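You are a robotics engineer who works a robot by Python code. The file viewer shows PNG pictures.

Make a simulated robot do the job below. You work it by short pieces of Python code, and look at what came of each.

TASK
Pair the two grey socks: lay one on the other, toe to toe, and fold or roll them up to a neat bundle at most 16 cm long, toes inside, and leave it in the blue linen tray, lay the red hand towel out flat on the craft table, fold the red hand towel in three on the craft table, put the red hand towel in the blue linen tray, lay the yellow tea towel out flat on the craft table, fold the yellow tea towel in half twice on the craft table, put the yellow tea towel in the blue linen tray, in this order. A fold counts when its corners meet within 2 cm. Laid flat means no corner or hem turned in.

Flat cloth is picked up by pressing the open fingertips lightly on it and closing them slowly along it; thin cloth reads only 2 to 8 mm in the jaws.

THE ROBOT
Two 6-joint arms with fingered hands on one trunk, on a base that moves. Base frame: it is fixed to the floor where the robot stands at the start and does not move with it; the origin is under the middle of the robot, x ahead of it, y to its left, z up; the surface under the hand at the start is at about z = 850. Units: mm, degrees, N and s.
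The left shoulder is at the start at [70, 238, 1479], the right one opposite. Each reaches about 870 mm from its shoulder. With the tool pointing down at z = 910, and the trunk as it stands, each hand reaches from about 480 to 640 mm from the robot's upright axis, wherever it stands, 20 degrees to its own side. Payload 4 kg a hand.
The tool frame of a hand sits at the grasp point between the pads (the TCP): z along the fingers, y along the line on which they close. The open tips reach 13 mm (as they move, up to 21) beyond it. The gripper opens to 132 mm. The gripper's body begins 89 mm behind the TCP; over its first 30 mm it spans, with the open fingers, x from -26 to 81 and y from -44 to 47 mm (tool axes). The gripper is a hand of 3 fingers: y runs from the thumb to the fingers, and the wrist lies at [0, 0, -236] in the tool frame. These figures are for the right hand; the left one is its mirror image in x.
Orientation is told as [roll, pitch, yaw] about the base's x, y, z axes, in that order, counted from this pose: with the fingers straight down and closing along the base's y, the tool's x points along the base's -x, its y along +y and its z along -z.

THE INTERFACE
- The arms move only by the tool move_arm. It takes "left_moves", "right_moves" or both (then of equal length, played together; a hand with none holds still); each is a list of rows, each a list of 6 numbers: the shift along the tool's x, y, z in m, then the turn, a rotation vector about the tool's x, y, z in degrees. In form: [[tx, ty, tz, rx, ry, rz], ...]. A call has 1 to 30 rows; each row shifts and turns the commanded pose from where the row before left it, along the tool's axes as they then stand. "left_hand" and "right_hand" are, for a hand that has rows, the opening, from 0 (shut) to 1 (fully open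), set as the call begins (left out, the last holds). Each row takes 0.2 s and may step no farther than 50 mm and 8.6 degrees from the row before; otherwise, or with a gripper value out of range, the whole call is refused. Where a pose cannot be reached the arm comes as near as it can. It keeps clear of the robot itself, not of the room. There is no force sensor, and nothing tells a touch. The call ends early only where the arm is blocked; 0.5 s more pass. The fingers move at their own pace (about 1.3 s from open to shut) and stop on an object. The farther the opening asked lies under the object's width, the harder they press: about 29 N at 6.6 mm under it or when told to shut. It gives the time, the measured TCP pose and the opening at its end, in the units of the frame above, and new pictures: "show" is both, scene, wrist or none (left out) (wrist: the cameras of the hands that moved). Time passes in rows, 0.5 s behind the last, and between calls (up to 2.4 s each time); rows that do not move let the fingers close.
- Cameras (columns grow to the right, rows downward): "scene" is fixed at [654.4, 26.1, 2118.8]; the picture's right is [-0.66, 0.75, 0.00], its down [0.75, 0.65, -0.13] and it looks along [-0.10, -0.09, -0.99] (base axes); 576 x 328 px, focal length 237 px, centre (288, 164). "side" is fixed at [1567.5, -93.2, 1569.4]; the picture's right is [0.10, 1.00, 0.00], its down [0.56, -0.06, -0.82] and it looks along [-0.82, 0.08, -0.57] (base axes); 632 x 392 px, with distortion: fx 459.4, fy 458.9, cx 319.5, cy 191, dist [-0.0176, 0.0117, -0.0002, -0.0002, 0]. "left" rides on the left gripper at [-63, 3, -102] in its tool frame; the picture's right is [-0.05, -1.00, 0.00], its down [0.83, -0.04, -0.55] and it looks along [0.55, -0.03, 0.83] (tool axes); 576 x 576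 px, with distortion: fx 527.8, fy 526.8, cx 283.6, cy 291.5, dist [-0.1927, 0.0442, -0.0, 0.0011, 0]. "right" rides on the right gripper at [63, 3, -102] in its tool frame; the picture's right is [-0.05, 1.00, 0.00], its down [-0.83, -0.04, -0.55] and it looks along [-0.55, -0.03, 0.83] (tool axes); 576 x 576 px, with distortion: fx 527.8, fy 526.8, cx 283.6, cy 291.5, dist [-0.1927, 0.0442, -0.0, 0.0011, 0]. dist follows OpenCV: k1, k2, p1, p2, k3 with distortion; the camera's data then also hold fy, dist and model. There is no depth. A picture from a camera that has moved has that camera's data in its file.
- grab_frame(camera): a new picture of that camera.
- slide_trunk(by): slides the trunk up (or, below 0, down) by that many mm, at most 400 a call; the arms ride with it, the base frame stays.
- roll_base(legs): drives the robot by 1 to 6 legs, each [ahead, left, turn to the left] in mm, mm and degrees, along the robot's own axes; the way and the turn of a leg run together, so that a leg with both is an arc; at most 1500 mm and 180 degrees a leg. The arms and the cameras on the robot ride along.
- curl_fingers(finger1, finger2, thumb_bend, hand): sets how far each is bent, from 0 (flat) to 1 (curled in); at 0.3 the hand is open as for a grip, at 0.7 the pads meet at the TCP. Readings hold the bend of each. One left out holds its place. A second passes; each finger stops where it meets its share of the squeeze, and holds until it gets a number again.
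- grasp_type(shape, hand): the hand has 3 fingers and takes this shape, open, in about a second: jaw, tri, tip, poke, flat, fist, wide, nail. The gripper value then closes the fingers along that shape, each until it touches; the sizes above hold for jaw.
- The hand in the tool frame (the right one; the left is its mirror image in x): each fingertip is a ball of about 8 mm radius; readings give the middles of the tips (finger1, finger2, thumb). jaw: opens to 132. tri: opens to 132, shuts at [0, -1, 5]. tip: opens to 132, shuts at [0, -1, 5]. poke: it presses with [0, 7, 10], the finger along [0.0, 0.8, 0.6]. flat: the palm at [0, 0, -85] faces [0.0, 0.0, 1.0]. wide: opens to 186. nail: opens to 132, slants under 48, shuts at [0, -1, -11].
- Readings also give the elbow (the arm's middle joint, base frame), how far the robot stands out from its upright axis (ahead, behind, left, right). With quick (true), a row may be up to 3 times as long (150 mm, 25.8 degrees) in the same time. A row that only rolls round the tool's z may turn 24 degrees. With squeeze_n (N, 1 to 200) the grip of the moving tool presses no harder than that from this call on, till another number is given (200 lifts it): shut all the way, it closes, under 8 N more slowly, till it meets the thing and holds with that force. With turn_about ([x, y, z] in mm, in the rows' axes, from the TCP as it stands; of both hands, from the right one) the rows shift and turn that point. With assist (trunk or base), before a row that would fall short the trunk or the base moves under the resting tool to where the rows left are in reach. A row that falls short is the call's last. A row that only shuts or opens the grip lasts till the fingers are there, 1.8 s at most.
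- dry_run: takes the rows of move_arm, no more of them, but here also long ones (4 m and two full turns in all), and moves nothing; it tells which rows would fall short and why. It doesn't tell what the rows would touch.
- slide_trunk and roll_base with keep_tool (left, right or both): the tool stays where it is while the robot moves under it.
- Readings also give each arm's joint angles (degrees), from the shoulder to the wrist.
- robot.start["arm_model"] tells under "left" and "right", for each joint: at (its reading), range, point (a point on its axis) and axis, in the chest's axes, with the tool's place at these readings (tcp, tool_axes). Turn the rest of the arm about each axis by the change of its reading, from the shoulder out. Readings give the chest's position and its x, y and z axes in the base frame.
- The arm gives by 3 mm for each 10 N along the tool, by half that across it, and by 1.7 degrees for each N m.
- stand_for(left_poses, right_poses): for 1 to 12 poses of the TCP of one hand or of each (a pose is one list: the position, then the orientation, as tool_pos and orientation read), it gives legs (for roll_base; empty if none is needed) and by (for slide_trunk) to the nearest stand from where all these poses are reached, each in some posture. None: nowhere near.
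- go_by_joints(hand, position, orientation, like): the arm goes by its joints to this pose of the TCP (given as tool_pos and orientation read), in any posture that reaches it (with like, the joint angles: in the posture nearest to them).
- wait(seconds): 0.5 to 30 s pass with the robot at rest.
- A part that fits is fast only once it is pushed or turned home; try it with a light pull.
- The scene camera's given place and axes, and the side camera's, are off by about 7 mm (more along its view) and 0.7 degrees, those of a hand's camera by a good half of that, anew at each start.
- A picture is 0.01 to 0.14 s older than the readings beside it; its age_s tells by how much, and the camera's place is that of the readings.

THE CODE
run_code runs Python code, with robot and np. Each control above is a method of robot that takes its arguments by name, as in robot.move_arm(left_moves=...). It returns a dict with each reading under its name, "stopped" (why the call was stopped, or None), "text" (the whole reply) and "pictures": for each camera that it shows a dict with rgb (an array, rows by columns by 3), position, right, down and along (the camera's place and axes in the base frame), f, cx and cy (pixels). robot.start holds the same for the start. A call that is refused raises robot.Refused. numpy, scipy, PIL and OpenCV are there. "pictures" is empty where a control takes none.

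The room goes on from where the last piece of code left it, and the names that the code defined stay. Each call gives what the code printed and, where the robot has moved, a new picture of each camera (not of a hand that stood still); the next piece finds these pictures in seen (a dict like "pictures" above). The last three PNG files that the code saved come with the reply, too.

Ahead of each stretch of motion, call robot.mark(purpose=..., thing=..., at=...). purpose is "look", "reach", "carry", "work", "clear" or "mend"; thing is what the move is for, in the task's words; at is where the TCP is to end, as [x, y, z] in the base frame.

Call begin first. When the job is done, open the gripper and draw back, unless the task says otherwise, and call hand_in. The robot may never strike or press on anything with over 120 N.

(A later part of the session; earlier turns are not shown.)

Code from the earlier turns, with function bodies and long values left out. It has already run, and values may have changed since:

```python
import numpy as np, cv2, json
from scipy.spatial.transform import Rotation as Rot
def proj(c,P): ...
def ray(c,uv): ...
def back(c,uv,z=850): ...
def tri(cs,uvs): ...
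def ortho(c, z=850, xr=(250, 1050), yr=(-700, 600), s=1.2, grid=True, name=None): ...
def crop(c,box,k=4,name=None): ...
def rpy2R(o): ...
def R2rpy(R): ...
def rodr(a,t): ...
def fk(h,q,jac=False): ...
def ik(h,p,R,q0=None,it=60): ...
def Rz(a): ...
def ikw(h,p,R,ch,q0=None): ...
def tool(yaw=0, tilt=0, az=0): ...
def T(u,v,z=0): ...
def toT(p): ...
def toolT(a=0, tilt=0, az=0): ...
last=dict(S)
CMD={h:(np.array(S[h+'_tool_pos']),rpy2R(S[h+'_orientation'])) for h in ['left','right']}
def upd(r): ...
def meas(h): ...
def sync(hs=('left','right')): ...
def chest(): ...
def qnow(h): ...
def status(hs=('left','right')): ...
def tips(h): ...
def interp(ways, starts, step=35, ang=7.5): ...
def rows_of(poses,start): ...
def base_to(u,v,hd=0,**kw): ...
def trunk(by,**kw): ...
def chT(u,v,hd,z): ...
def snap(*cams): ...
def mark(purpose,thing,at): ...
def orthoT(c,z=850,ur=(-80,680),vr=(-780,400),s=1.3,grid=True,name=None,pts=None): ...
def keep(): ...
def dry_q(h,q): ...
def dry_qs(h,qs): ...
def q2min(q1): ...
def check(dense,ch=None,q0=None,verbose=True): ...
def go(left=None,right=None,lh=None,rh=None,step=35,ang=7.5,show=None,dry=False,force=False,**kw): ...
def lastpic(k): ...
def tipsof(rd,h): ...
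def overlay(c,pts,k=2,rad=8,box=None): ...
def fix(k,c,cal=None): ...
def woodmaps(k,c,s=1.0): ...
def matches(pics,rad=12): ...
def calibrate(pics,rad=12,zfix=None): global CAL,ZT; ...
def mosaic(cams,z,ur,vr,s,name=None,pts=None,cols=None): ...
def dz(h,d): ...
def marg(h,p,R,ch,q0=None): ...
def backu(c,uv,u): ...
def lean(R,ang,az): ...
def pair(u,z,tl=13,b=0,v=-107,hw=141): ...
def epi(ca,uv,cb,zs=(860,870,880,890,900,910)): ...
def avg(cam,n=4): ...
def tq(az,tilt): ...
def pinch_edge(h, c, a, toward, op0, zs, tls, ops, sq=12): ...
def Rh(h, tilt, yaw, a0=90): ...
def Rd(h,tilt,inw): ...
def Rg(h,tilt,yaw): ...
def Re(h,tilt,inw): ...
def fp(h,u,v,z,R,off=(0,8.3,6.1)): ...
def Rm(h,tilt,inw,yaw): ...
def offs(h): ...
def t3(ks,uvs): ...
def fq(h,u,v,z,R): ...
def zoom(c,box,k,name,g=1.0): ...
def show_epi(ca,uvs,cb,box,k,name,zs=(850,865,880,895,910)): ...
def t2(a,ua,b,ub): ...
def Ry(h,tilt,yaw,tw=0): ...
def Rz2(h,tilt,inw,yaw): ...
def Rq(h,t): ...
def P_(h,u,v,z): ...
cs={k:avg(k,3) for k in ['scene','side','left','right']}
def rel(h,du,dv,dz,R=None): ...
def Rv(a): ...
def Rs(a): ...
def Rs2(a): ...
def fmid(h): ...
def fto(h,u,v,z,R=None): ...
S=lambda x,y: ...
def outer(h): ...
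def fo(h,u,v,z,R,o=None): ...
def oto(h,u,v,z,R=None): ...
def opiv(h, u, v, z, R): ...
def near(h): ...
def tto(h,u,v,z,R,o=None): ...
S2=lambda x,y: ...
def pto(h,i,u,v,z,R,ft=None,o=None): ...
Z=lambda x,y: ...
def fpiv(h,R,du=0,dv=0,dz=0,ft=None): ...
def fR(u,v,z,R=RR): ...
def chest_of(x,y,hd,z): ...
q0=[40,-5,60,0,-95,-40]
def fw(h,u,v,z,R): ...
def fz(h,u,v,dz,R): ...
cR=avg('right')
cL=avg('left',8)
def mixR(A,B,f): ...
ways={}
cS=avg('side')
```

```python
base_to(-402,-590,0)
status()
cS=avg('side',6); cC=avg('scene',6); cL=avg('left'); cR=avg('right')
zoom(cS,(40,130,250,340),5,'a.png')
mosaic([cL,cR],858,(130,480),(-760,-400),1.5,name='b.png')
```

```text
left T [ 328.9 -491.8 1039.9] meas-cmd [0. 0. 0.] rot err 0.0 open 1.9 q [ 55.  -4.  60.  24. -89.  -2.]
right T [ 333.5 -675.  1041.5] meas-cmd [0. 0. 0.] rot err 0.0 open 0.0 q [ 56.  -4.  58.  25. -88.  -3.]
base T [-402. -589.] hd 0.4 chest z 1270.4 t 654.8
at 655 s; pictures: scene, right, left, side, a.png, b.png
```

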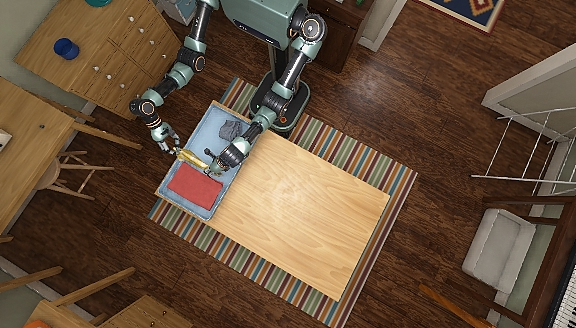

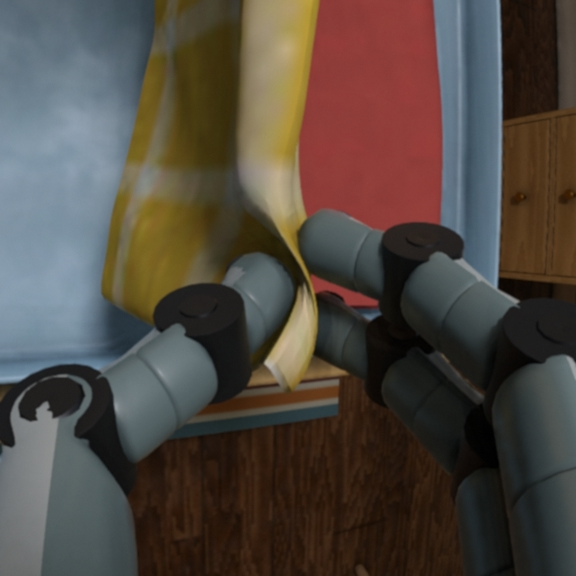

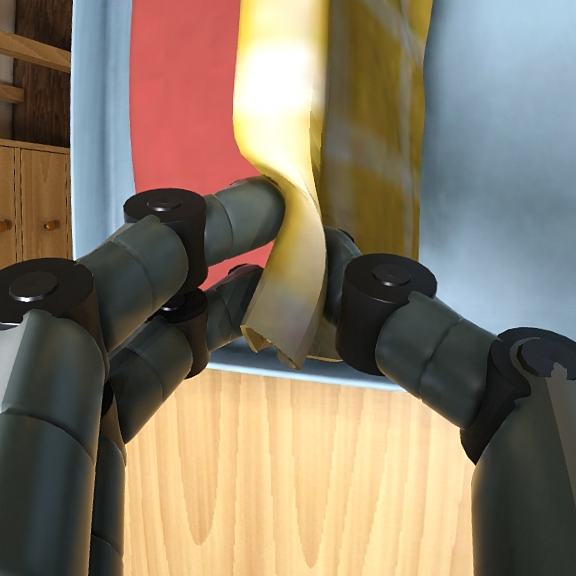

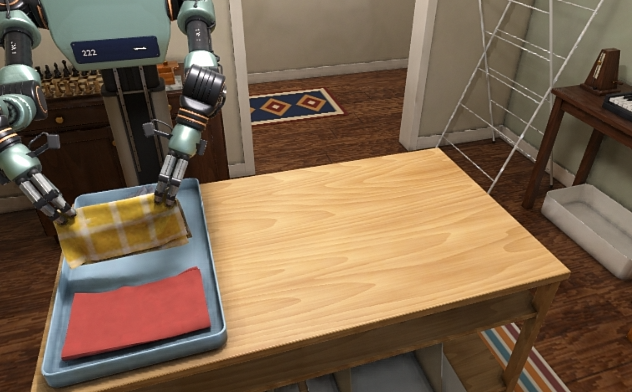

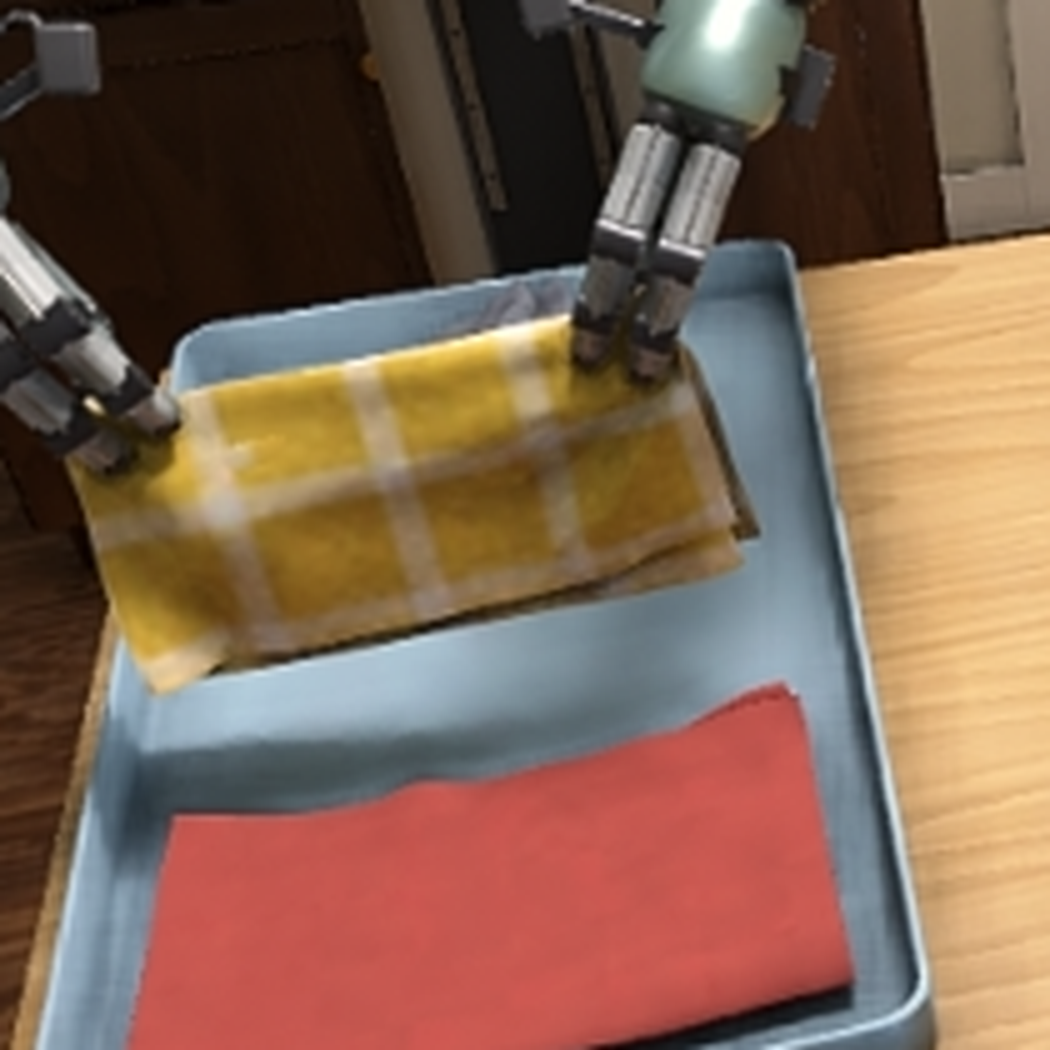

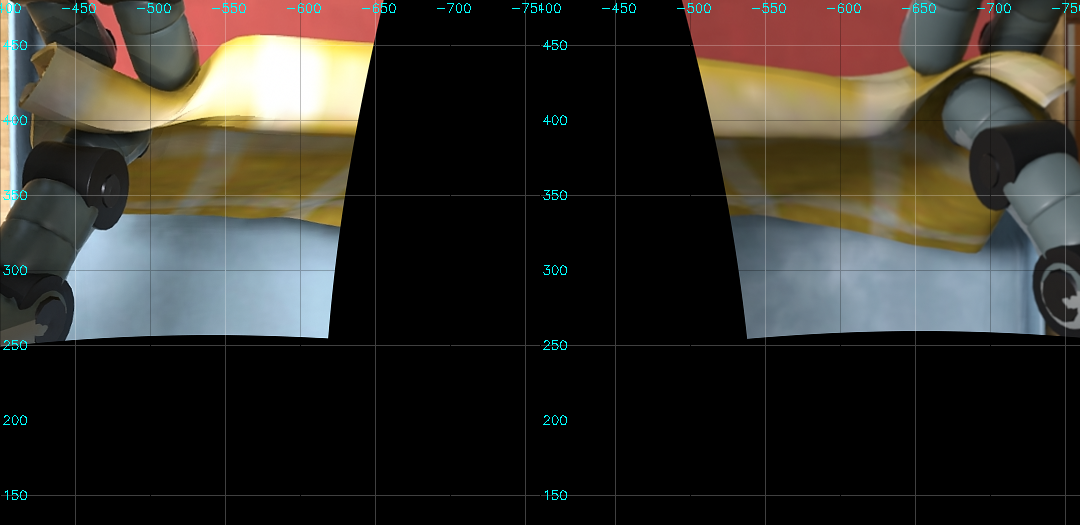

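```python
oL=np.zeros(3); oR=np.zeros(3)
VL,VR=-494,-678
def W(u,z,t,inw,yw,dv=0): return (T(u,VL+dv,z),Rm('left',t,inw,yw)),(T(u,VR-dv,z),Rm('right',t,inw,yw))
ws=[W(345,1005,40,25,8),W(354,972,48,24,10)]
go(left=[w[0] for w in ws],right=[w[1] for w in ws],step=16,ang=5)
status()
cS=avg('side',6); cC=avg('scene',6); cL=avg('left'); cR=avg('right')
zoom(cS,(40,170,250,340),5,'a.png')
mosaic([cL,cR],885,(250,450),(-760,-400),1.5,name='b.png')
print(toT(cL['position']).round(0),toT(cR['position']).round(0))
```

```text
left T [ 353.7 -492.6  971.7] meas-cmd [-0.6  1.3 -0.3] rot err 0.3 open 1.9 q [ 43.  -3.  62.  32. -65. -23.]
right T [ 356.9 -676.2  971.7] meas-cmd [ 2.5  2.3 -0.3] rot err 0.4 open 0.0 q [ 43.  -2.  62.  32. -65. -23.]
base T [-401. -589.] hd 0.4 chest z 1270.4 t 656.7
[ 265. -493. 1056.] [ 264. -672. 1051.]
at 657 s; pictures: scene, right, left, side, a.png, b.png
```

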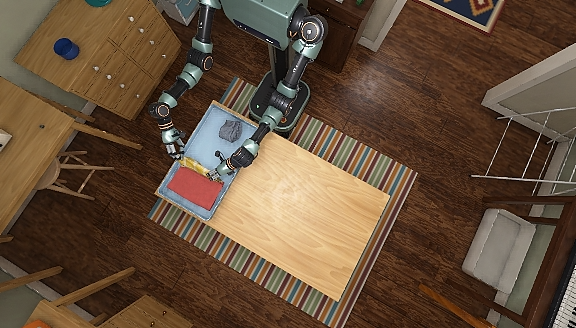

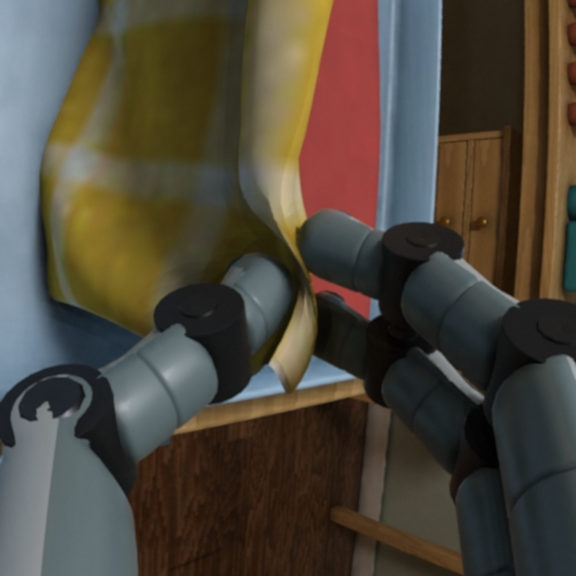

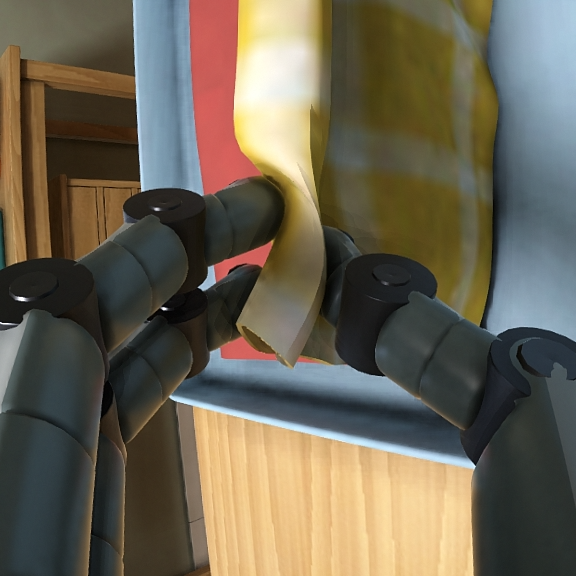

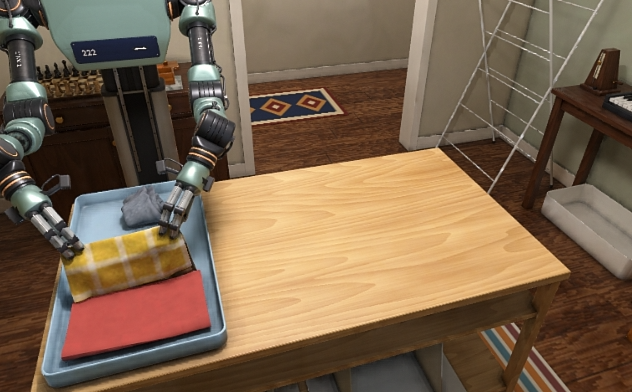

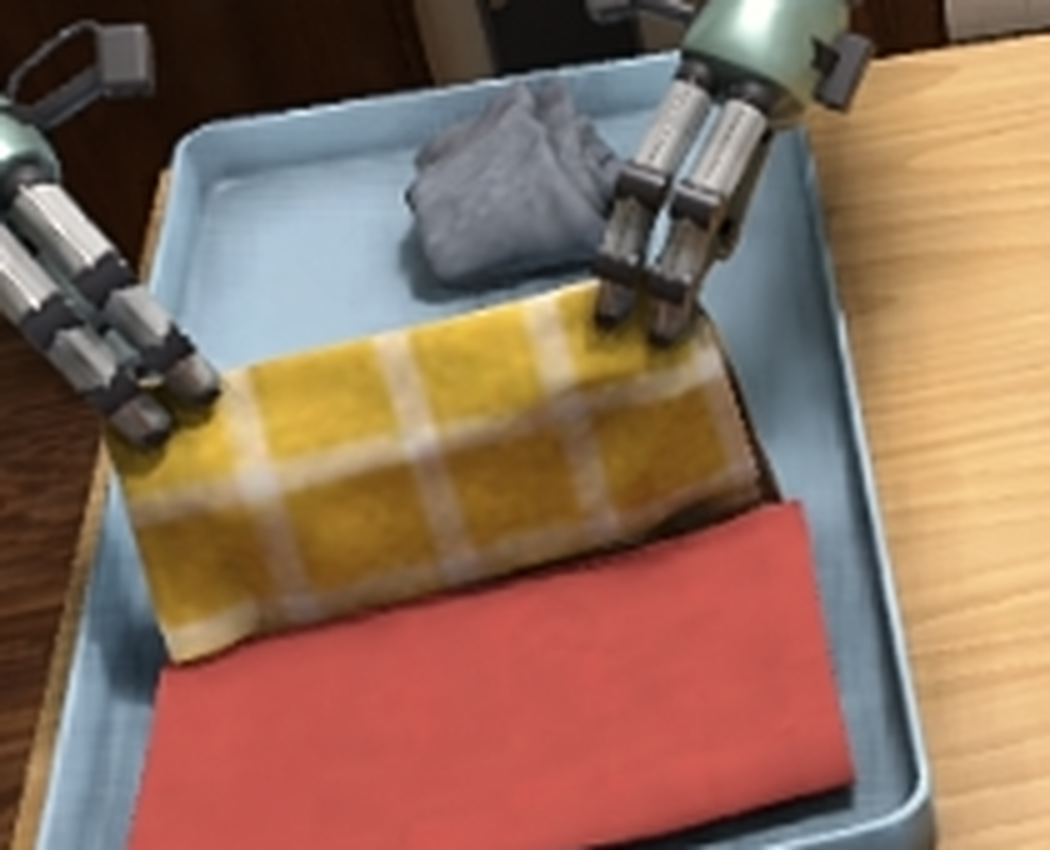

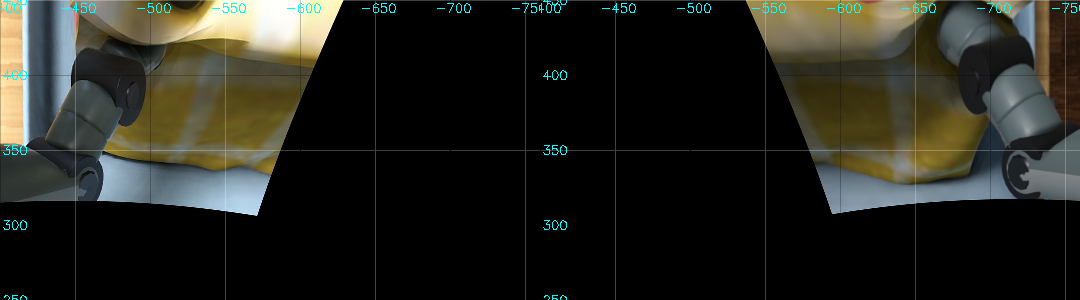

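```python
zoom(cL,(320,0,576,380),3,'a.png',g=0.6); zoom(cR,(0,0,256,380),3,'b.png',g=0.6)
zoom(cS,(150,220,220,290),12,'c.png',g=0.7)
```

```text
at 657 s; pictures: a.png, b.png, c.png
```

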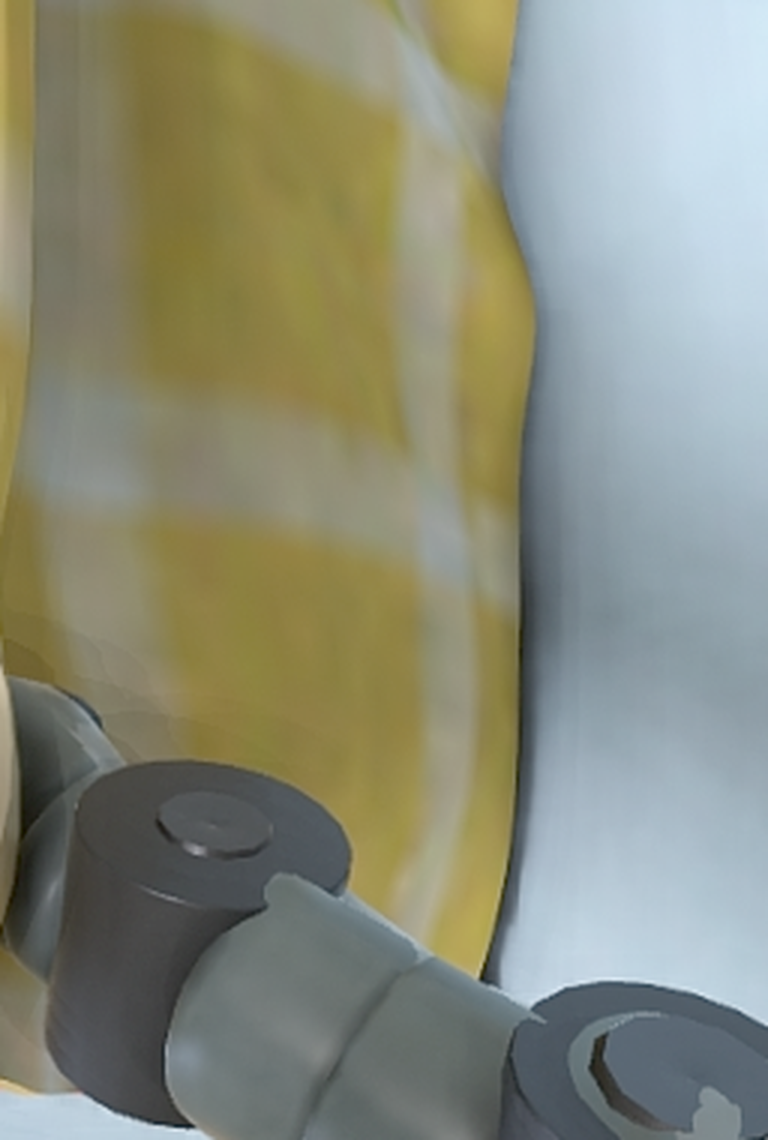

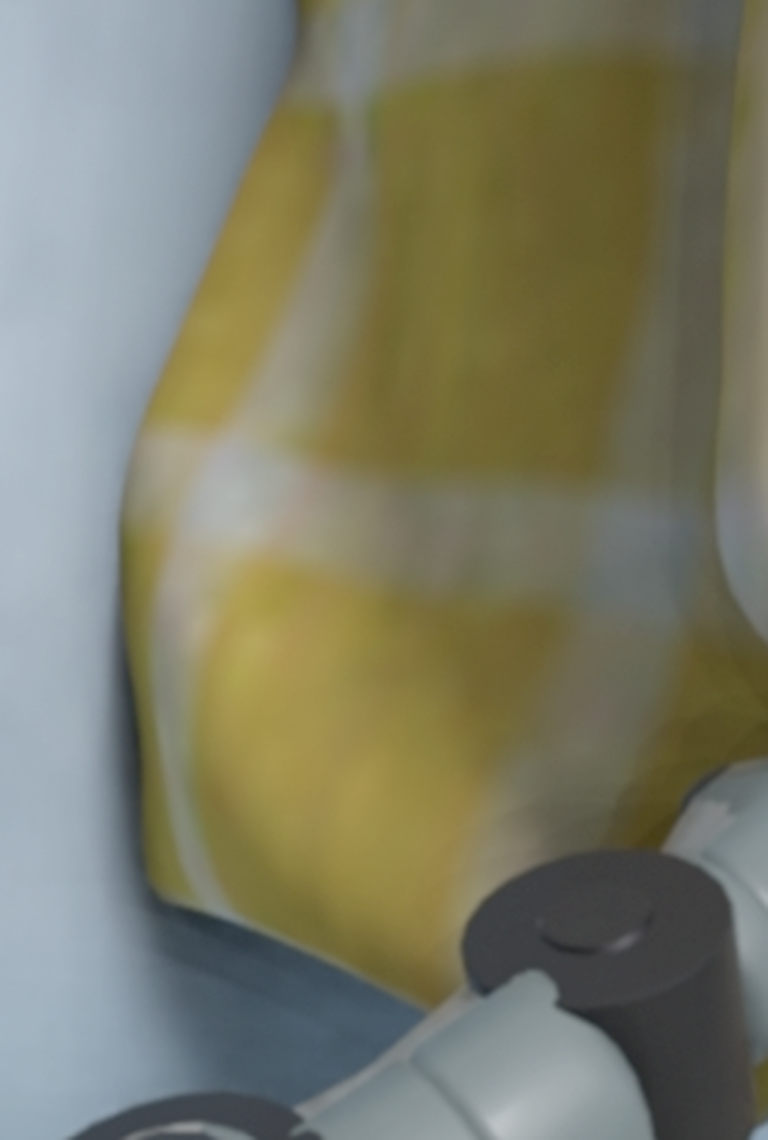

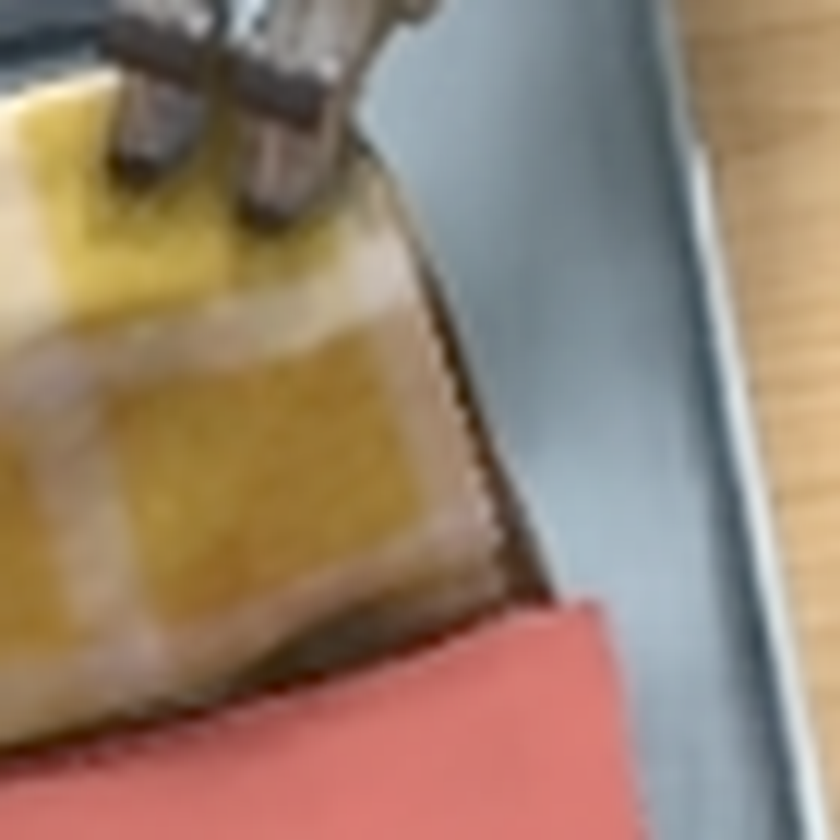

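```python
cs['left']=cL; cs['right']=cR
zoom(cL,(420,0,520,90),8,'a.png',g=0.6); zoom(cR,(70,0,170,90),8,'b.png',g=0.6)
print('cross',t3(['left','right'],[(466,35),(118,18)]))
print('stripe edge at hem',t3(['left','right'],[(488,60),(93,36)]))
```

```text
cross (array([ 355. , -578.9,  869. ]), [1.9, 1.9])
stripe edge at hem (array([ 358.7, -576.9,  841.7]), [1.5, 1.5])
at 657 s; pictures: a.png, b.png
```

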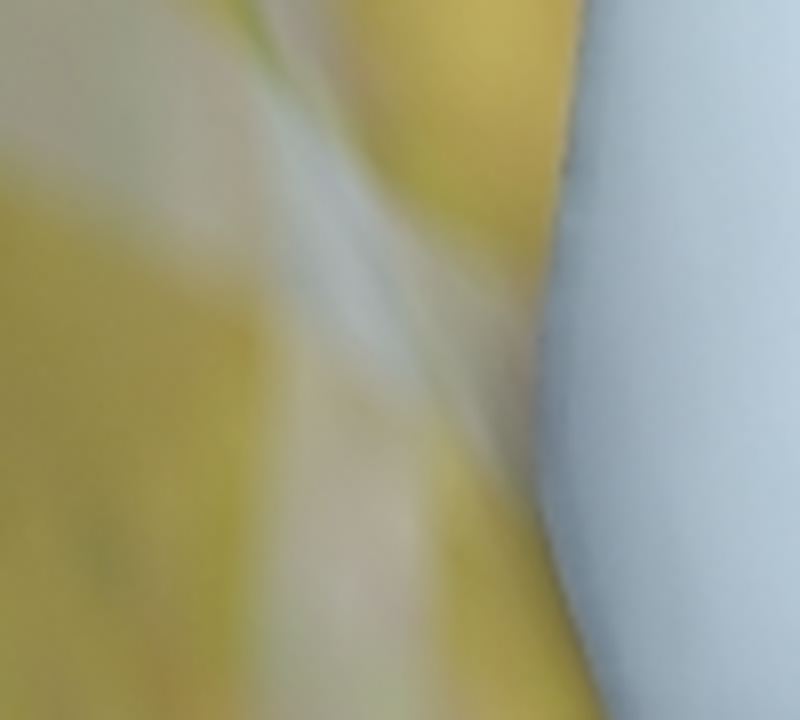

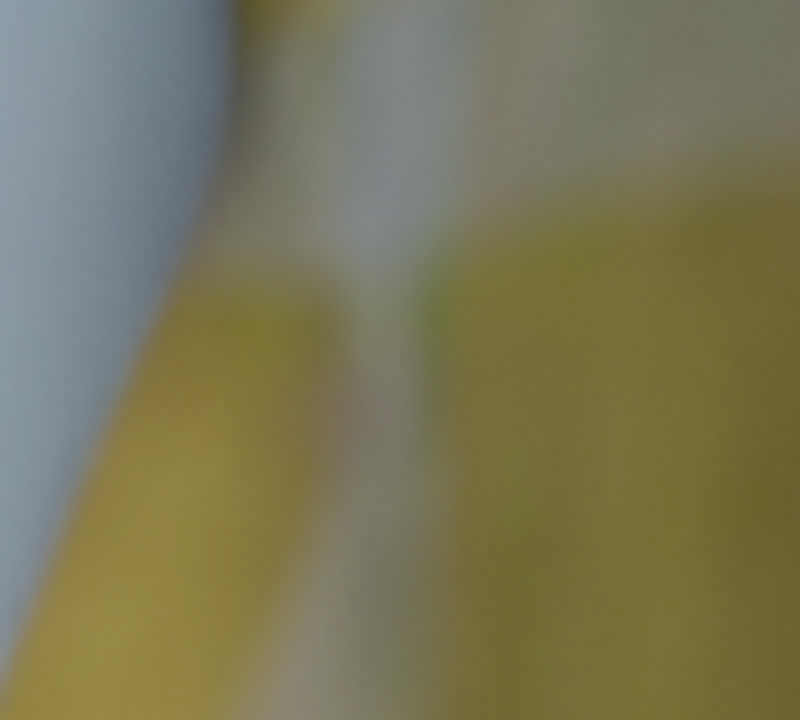

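```python
print('hem',t3(['left','right'],[(487.3,48.8),(97.8,18.8)]))
print('cross',t3(['left','right'],[(463,33),(119,15)]))
for p in [(490,250),(498,105)]: print([toT(back(cL,np.array([p]),z)[0]).round(0) for z in (856,862)])
for p in [(41,170),(53,299)]: print([toT(back(cR,np.array([p]),z)[0]).round(0) for z in (856,862)])
```

```text
hem (array([ 352.5, -575.9,  856.5]), [1.9, 1.9])
cross (array([ 354.4, -578.8,  871.6]), [1.4, 1.4])
[array([ 358., -495.,  856.]), array([ 355., -495.,  862.])]
[array([ 349., -552.,  856.]), array([ 346., -550.,  862.])]
[array([ 339., -640.,  856.]), array([ 336., -641.,  862.])]
[array([ 347., -688.,  856.]), array([ 344., -688.,  862.])]
at 657 s; pictures: none, as the robot has not moved
```

```python
oL=offs('left'); oR=offs('right'); print(oL.round(1),oR.round(1))
def W(u,z,t,inw,yw,dv=0): return (T(u,VL+dv,z),Rm('left',t,inw,yw)),(T(u-1.5,VR-dv,z),Rm('right',t,inw,yw))
ws=[W(330,966,48,23,10),W(305,952,46,22,11),W(276,927,42,20,12),W(252,902,35,17,13),W(230,880,28,14,14)]
go(left=[w[0] for w in ws],right=[w[1] for w in ws],step=12,ang=4)
status()
for h in ('left','right'): print(h,[toT(x).round(1) for x in tips(h)])
cS=avg('side',6); cL=avg('left',6); cR=avg('right')
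zoom(cS,(60,190,220,310),6,'a.png')
mosaic([cL,cR,cS],860,(170,400),(-740,-420),1.7,name='b.png',cols=1)
```

```text
[-0.3  1.4 -0.3] [ 2.9  1.8 -0.3]
left T [ 229.1 -491.8  882.9] meas-cmd [-1.4  1.9  2.9] rot err 0.2 open 1.7 q [ 28.  -9.  81.  11. -85. -14.]
right T [ 227.  -678.1  880.2] meas-cmd [-1.5 -0.4  0.2] rot err 0.2 open 0.0 q [ 27.  -9.  82.  11. -86. -13.]
base T [-401. -589.] hd 0.4 chest z 1270.4 t 661.0
left [array([ 235.3, -507.3,  884.8]), array([ 244.6, -484.9,  879.6]), array([ 223.8, -491.4,  876.4])]
right [array([ 231.3, -664. ,  881.8]), array([ 237.9, -686. ,  874.6]), array([ 220.7, -679.3,  872. ])]
at 661 s; pictures: scene, right, left, side, a.png, b.png
```

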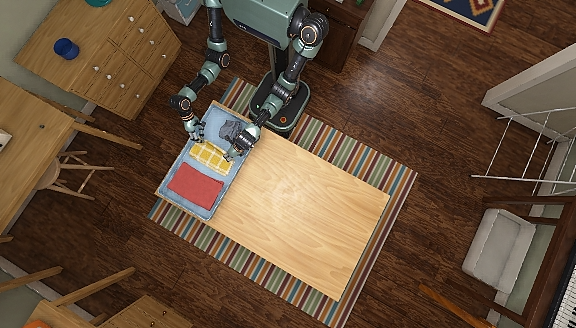

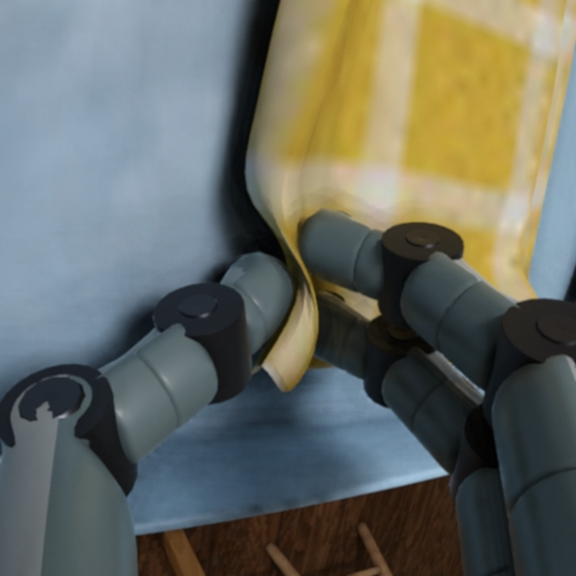

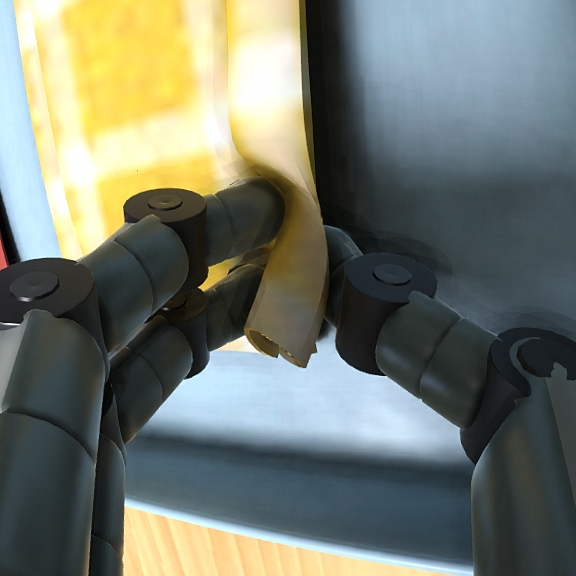

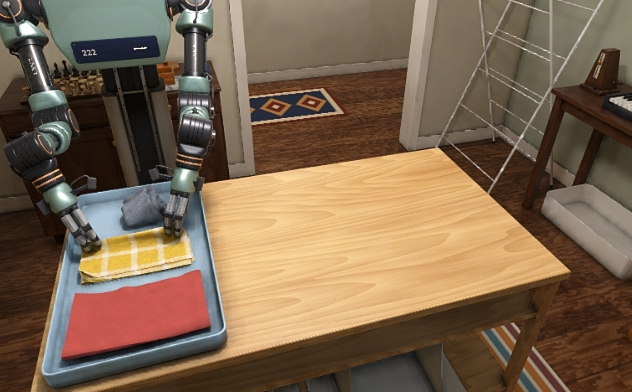

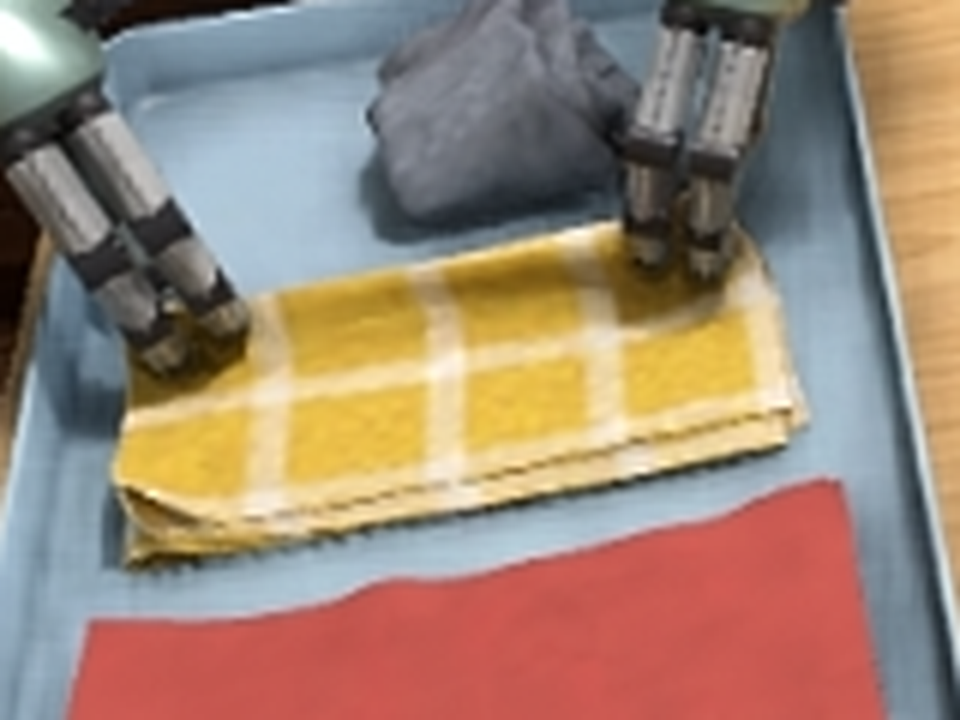

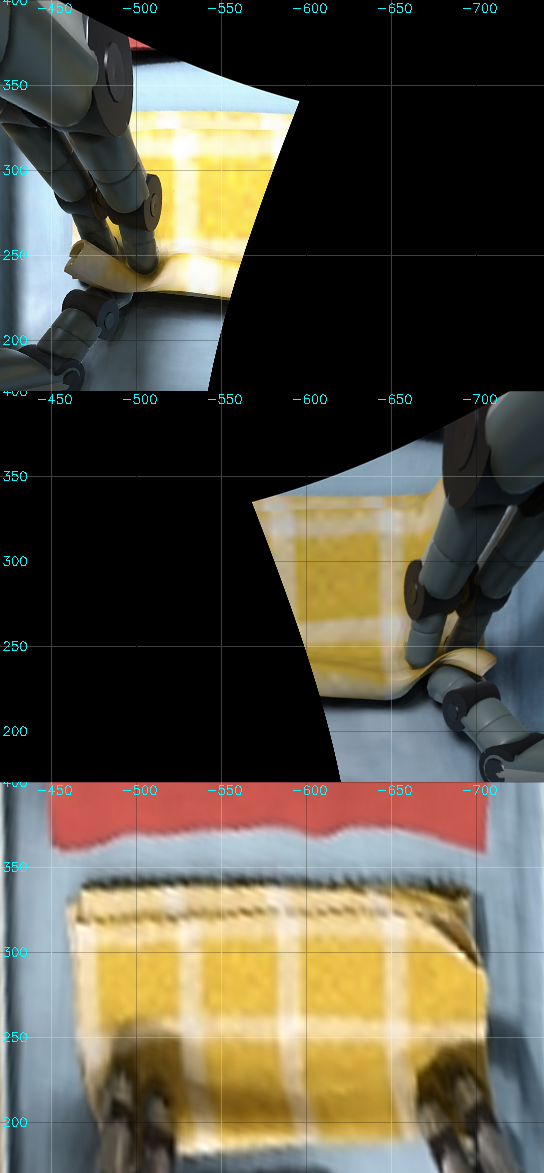

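```python
cSa=avg('side',10); zoom(cSa,(175,245,205,275),30,'c.png')
mark('clear','yellow tea towel',T(215,-450,950))
go(left=[rel('left',-12,2,1),rel('left',-26,6,4),rel('left',-26,6,4)],right=[rel('right',-12,-2,2),rel('right',-26,-6,7),rel('right',-26,-6,7)],lh=0.33,rh=0.235,squeeze_n=30,step=13)
for h in ('left','right'): print(h,last[h+'_opening'],[toT(x).round(1) for x in tips(h)])
cS=avg('side',6); zoom(cS,(60,190,220,310),6,'a.png')
```

```text
left 42.9 [array([ 226.9, -505.4,  896.7]), array([ 234.9, -484.6,  891. ]), array([ 179.7, -481.7,  865.6])]
right 43.6 [array([ 226.4, -663.5,  899.1]), array([ 234.6, -686.3,  894.5]), array([ 178. , -689.1,  868.7])]
at 662 s; pictures: scene, right, left, side, c.png, a.png
```

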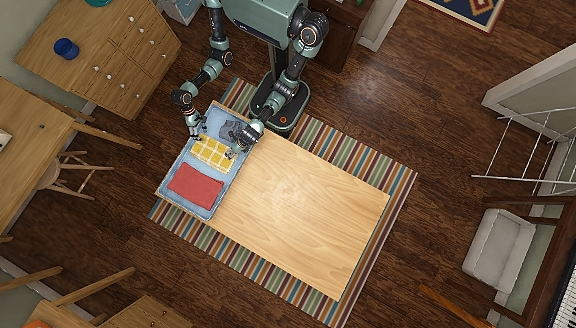

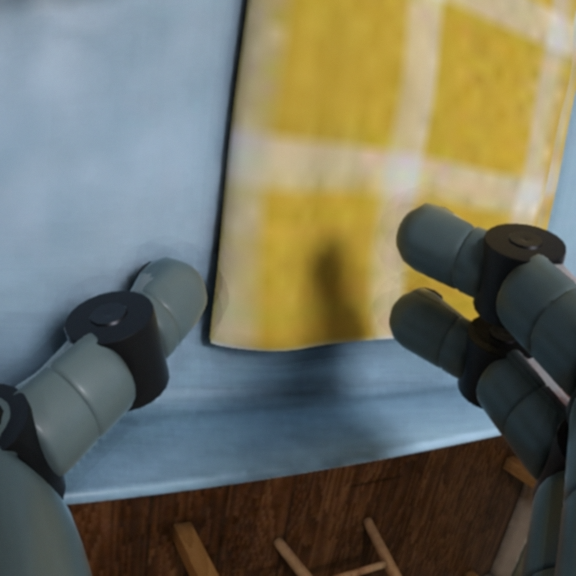

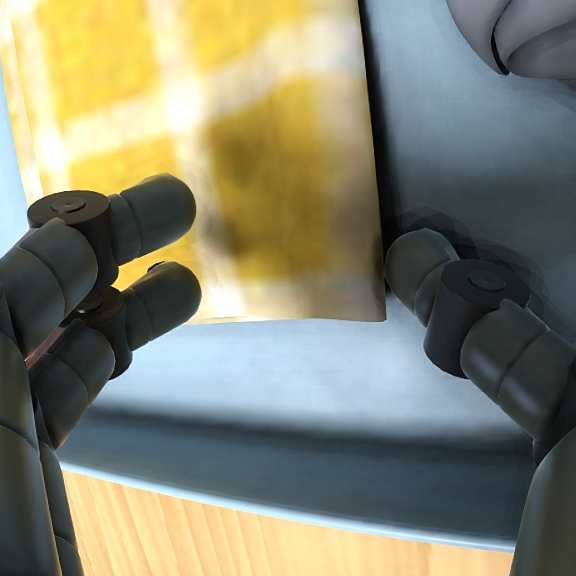

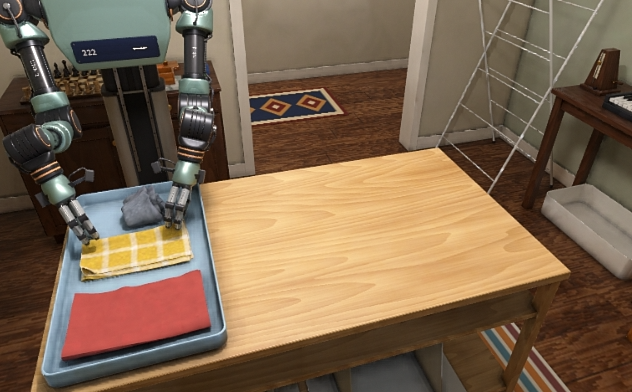

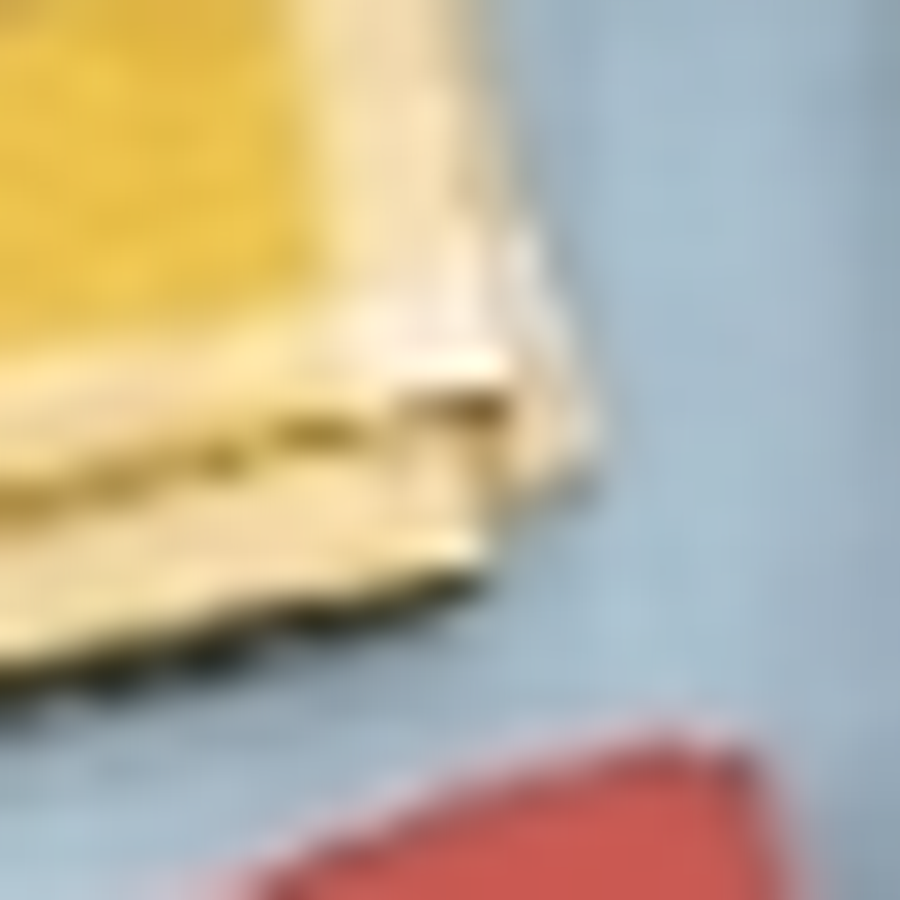

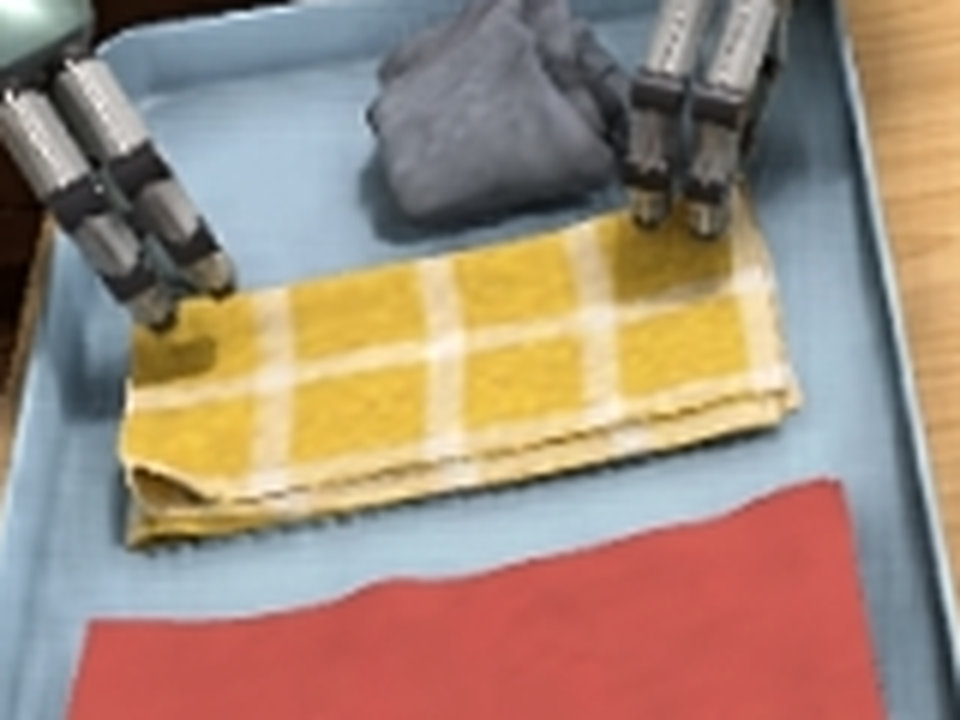

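```python
cL=avg('left',2); p0,R0m=meas('left')
def camat(p,R):
    c=dict(cL); Q=R@R0m.T
    c['position']=p+Q@(cL['position']-p0)
    for k in ('right','down','along'): c[k]=Q@np.array(cL[k])
    return c
corner=T(318,-466,858)
for (u,v,z,t,inw,yw) in [(215,-470,945,28,14,14),(250,-440,945,28,14,14),(270,-430,950,24,18,10),(290,-425,950,22,18,8),(300,-460,945,22,14,8),(270,-470,945,28,14,14),(285,-440,935,26,20,10)]:
    c=camat(T(u,v,z),Rm('left',t,inw,yw)); print((u,v,z),np.round(proj(c,np.array([corner])),0),toT(c['position']).round(0))
```

```text
(215, -470, 945) [[176. 244.]] [ 156. -492. 1048.]
(250, -440, 945) [[225. 169.]] [ 191. -462. 1048.]
(270, -430, 950) [[253. 145.]] [ 220. -450. 1059.]
(290, -425, 950) [[291. 122.]] [ 245. -447. 1060.]
(300, -460, 945) [[318. 194.]] [ 255. -490. 1053.]
(270, -470, 945) [[278. 233.]] [ 211. -492. 1048.]
(285, -440, 935) [[281. 173.]] [ 232. -455. 1043.]
at 662 s; pictures: none, as the robot has not moved
```

```python
mark('clear','yellow tea towel',T(278,-440,945))
wl=[rel('left',-6,3,8),rel('left',-6,8,45),(T(240,-460,945),Rm('left',27,17,12)),(T(278,-440,945),Rm('left',26,20,10))]
wr=[rel('right',-6,-1,8),rel('right',-6,-2,45),(T(215,-692,965),Rm('right',27,16,14)),(T(225,-700,1000),Rm('right',27,18,14))]
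go(left=wl,right=wr,step=28)
cL=avg('left',8); cR=avg('right',4); cS=avg('side',10); cC=avg('scene',8)
zoom(cL,(230,120,330,220),10,'a.png',g=2.2)
zoom(cS,(175,242,205,272),30,'b.png')
zoom(cS,(40,170,250,380),5,'c.png')
```

```text
at 664 s; pictures: scene, right, left, side, a.png, b.png, c.png
```

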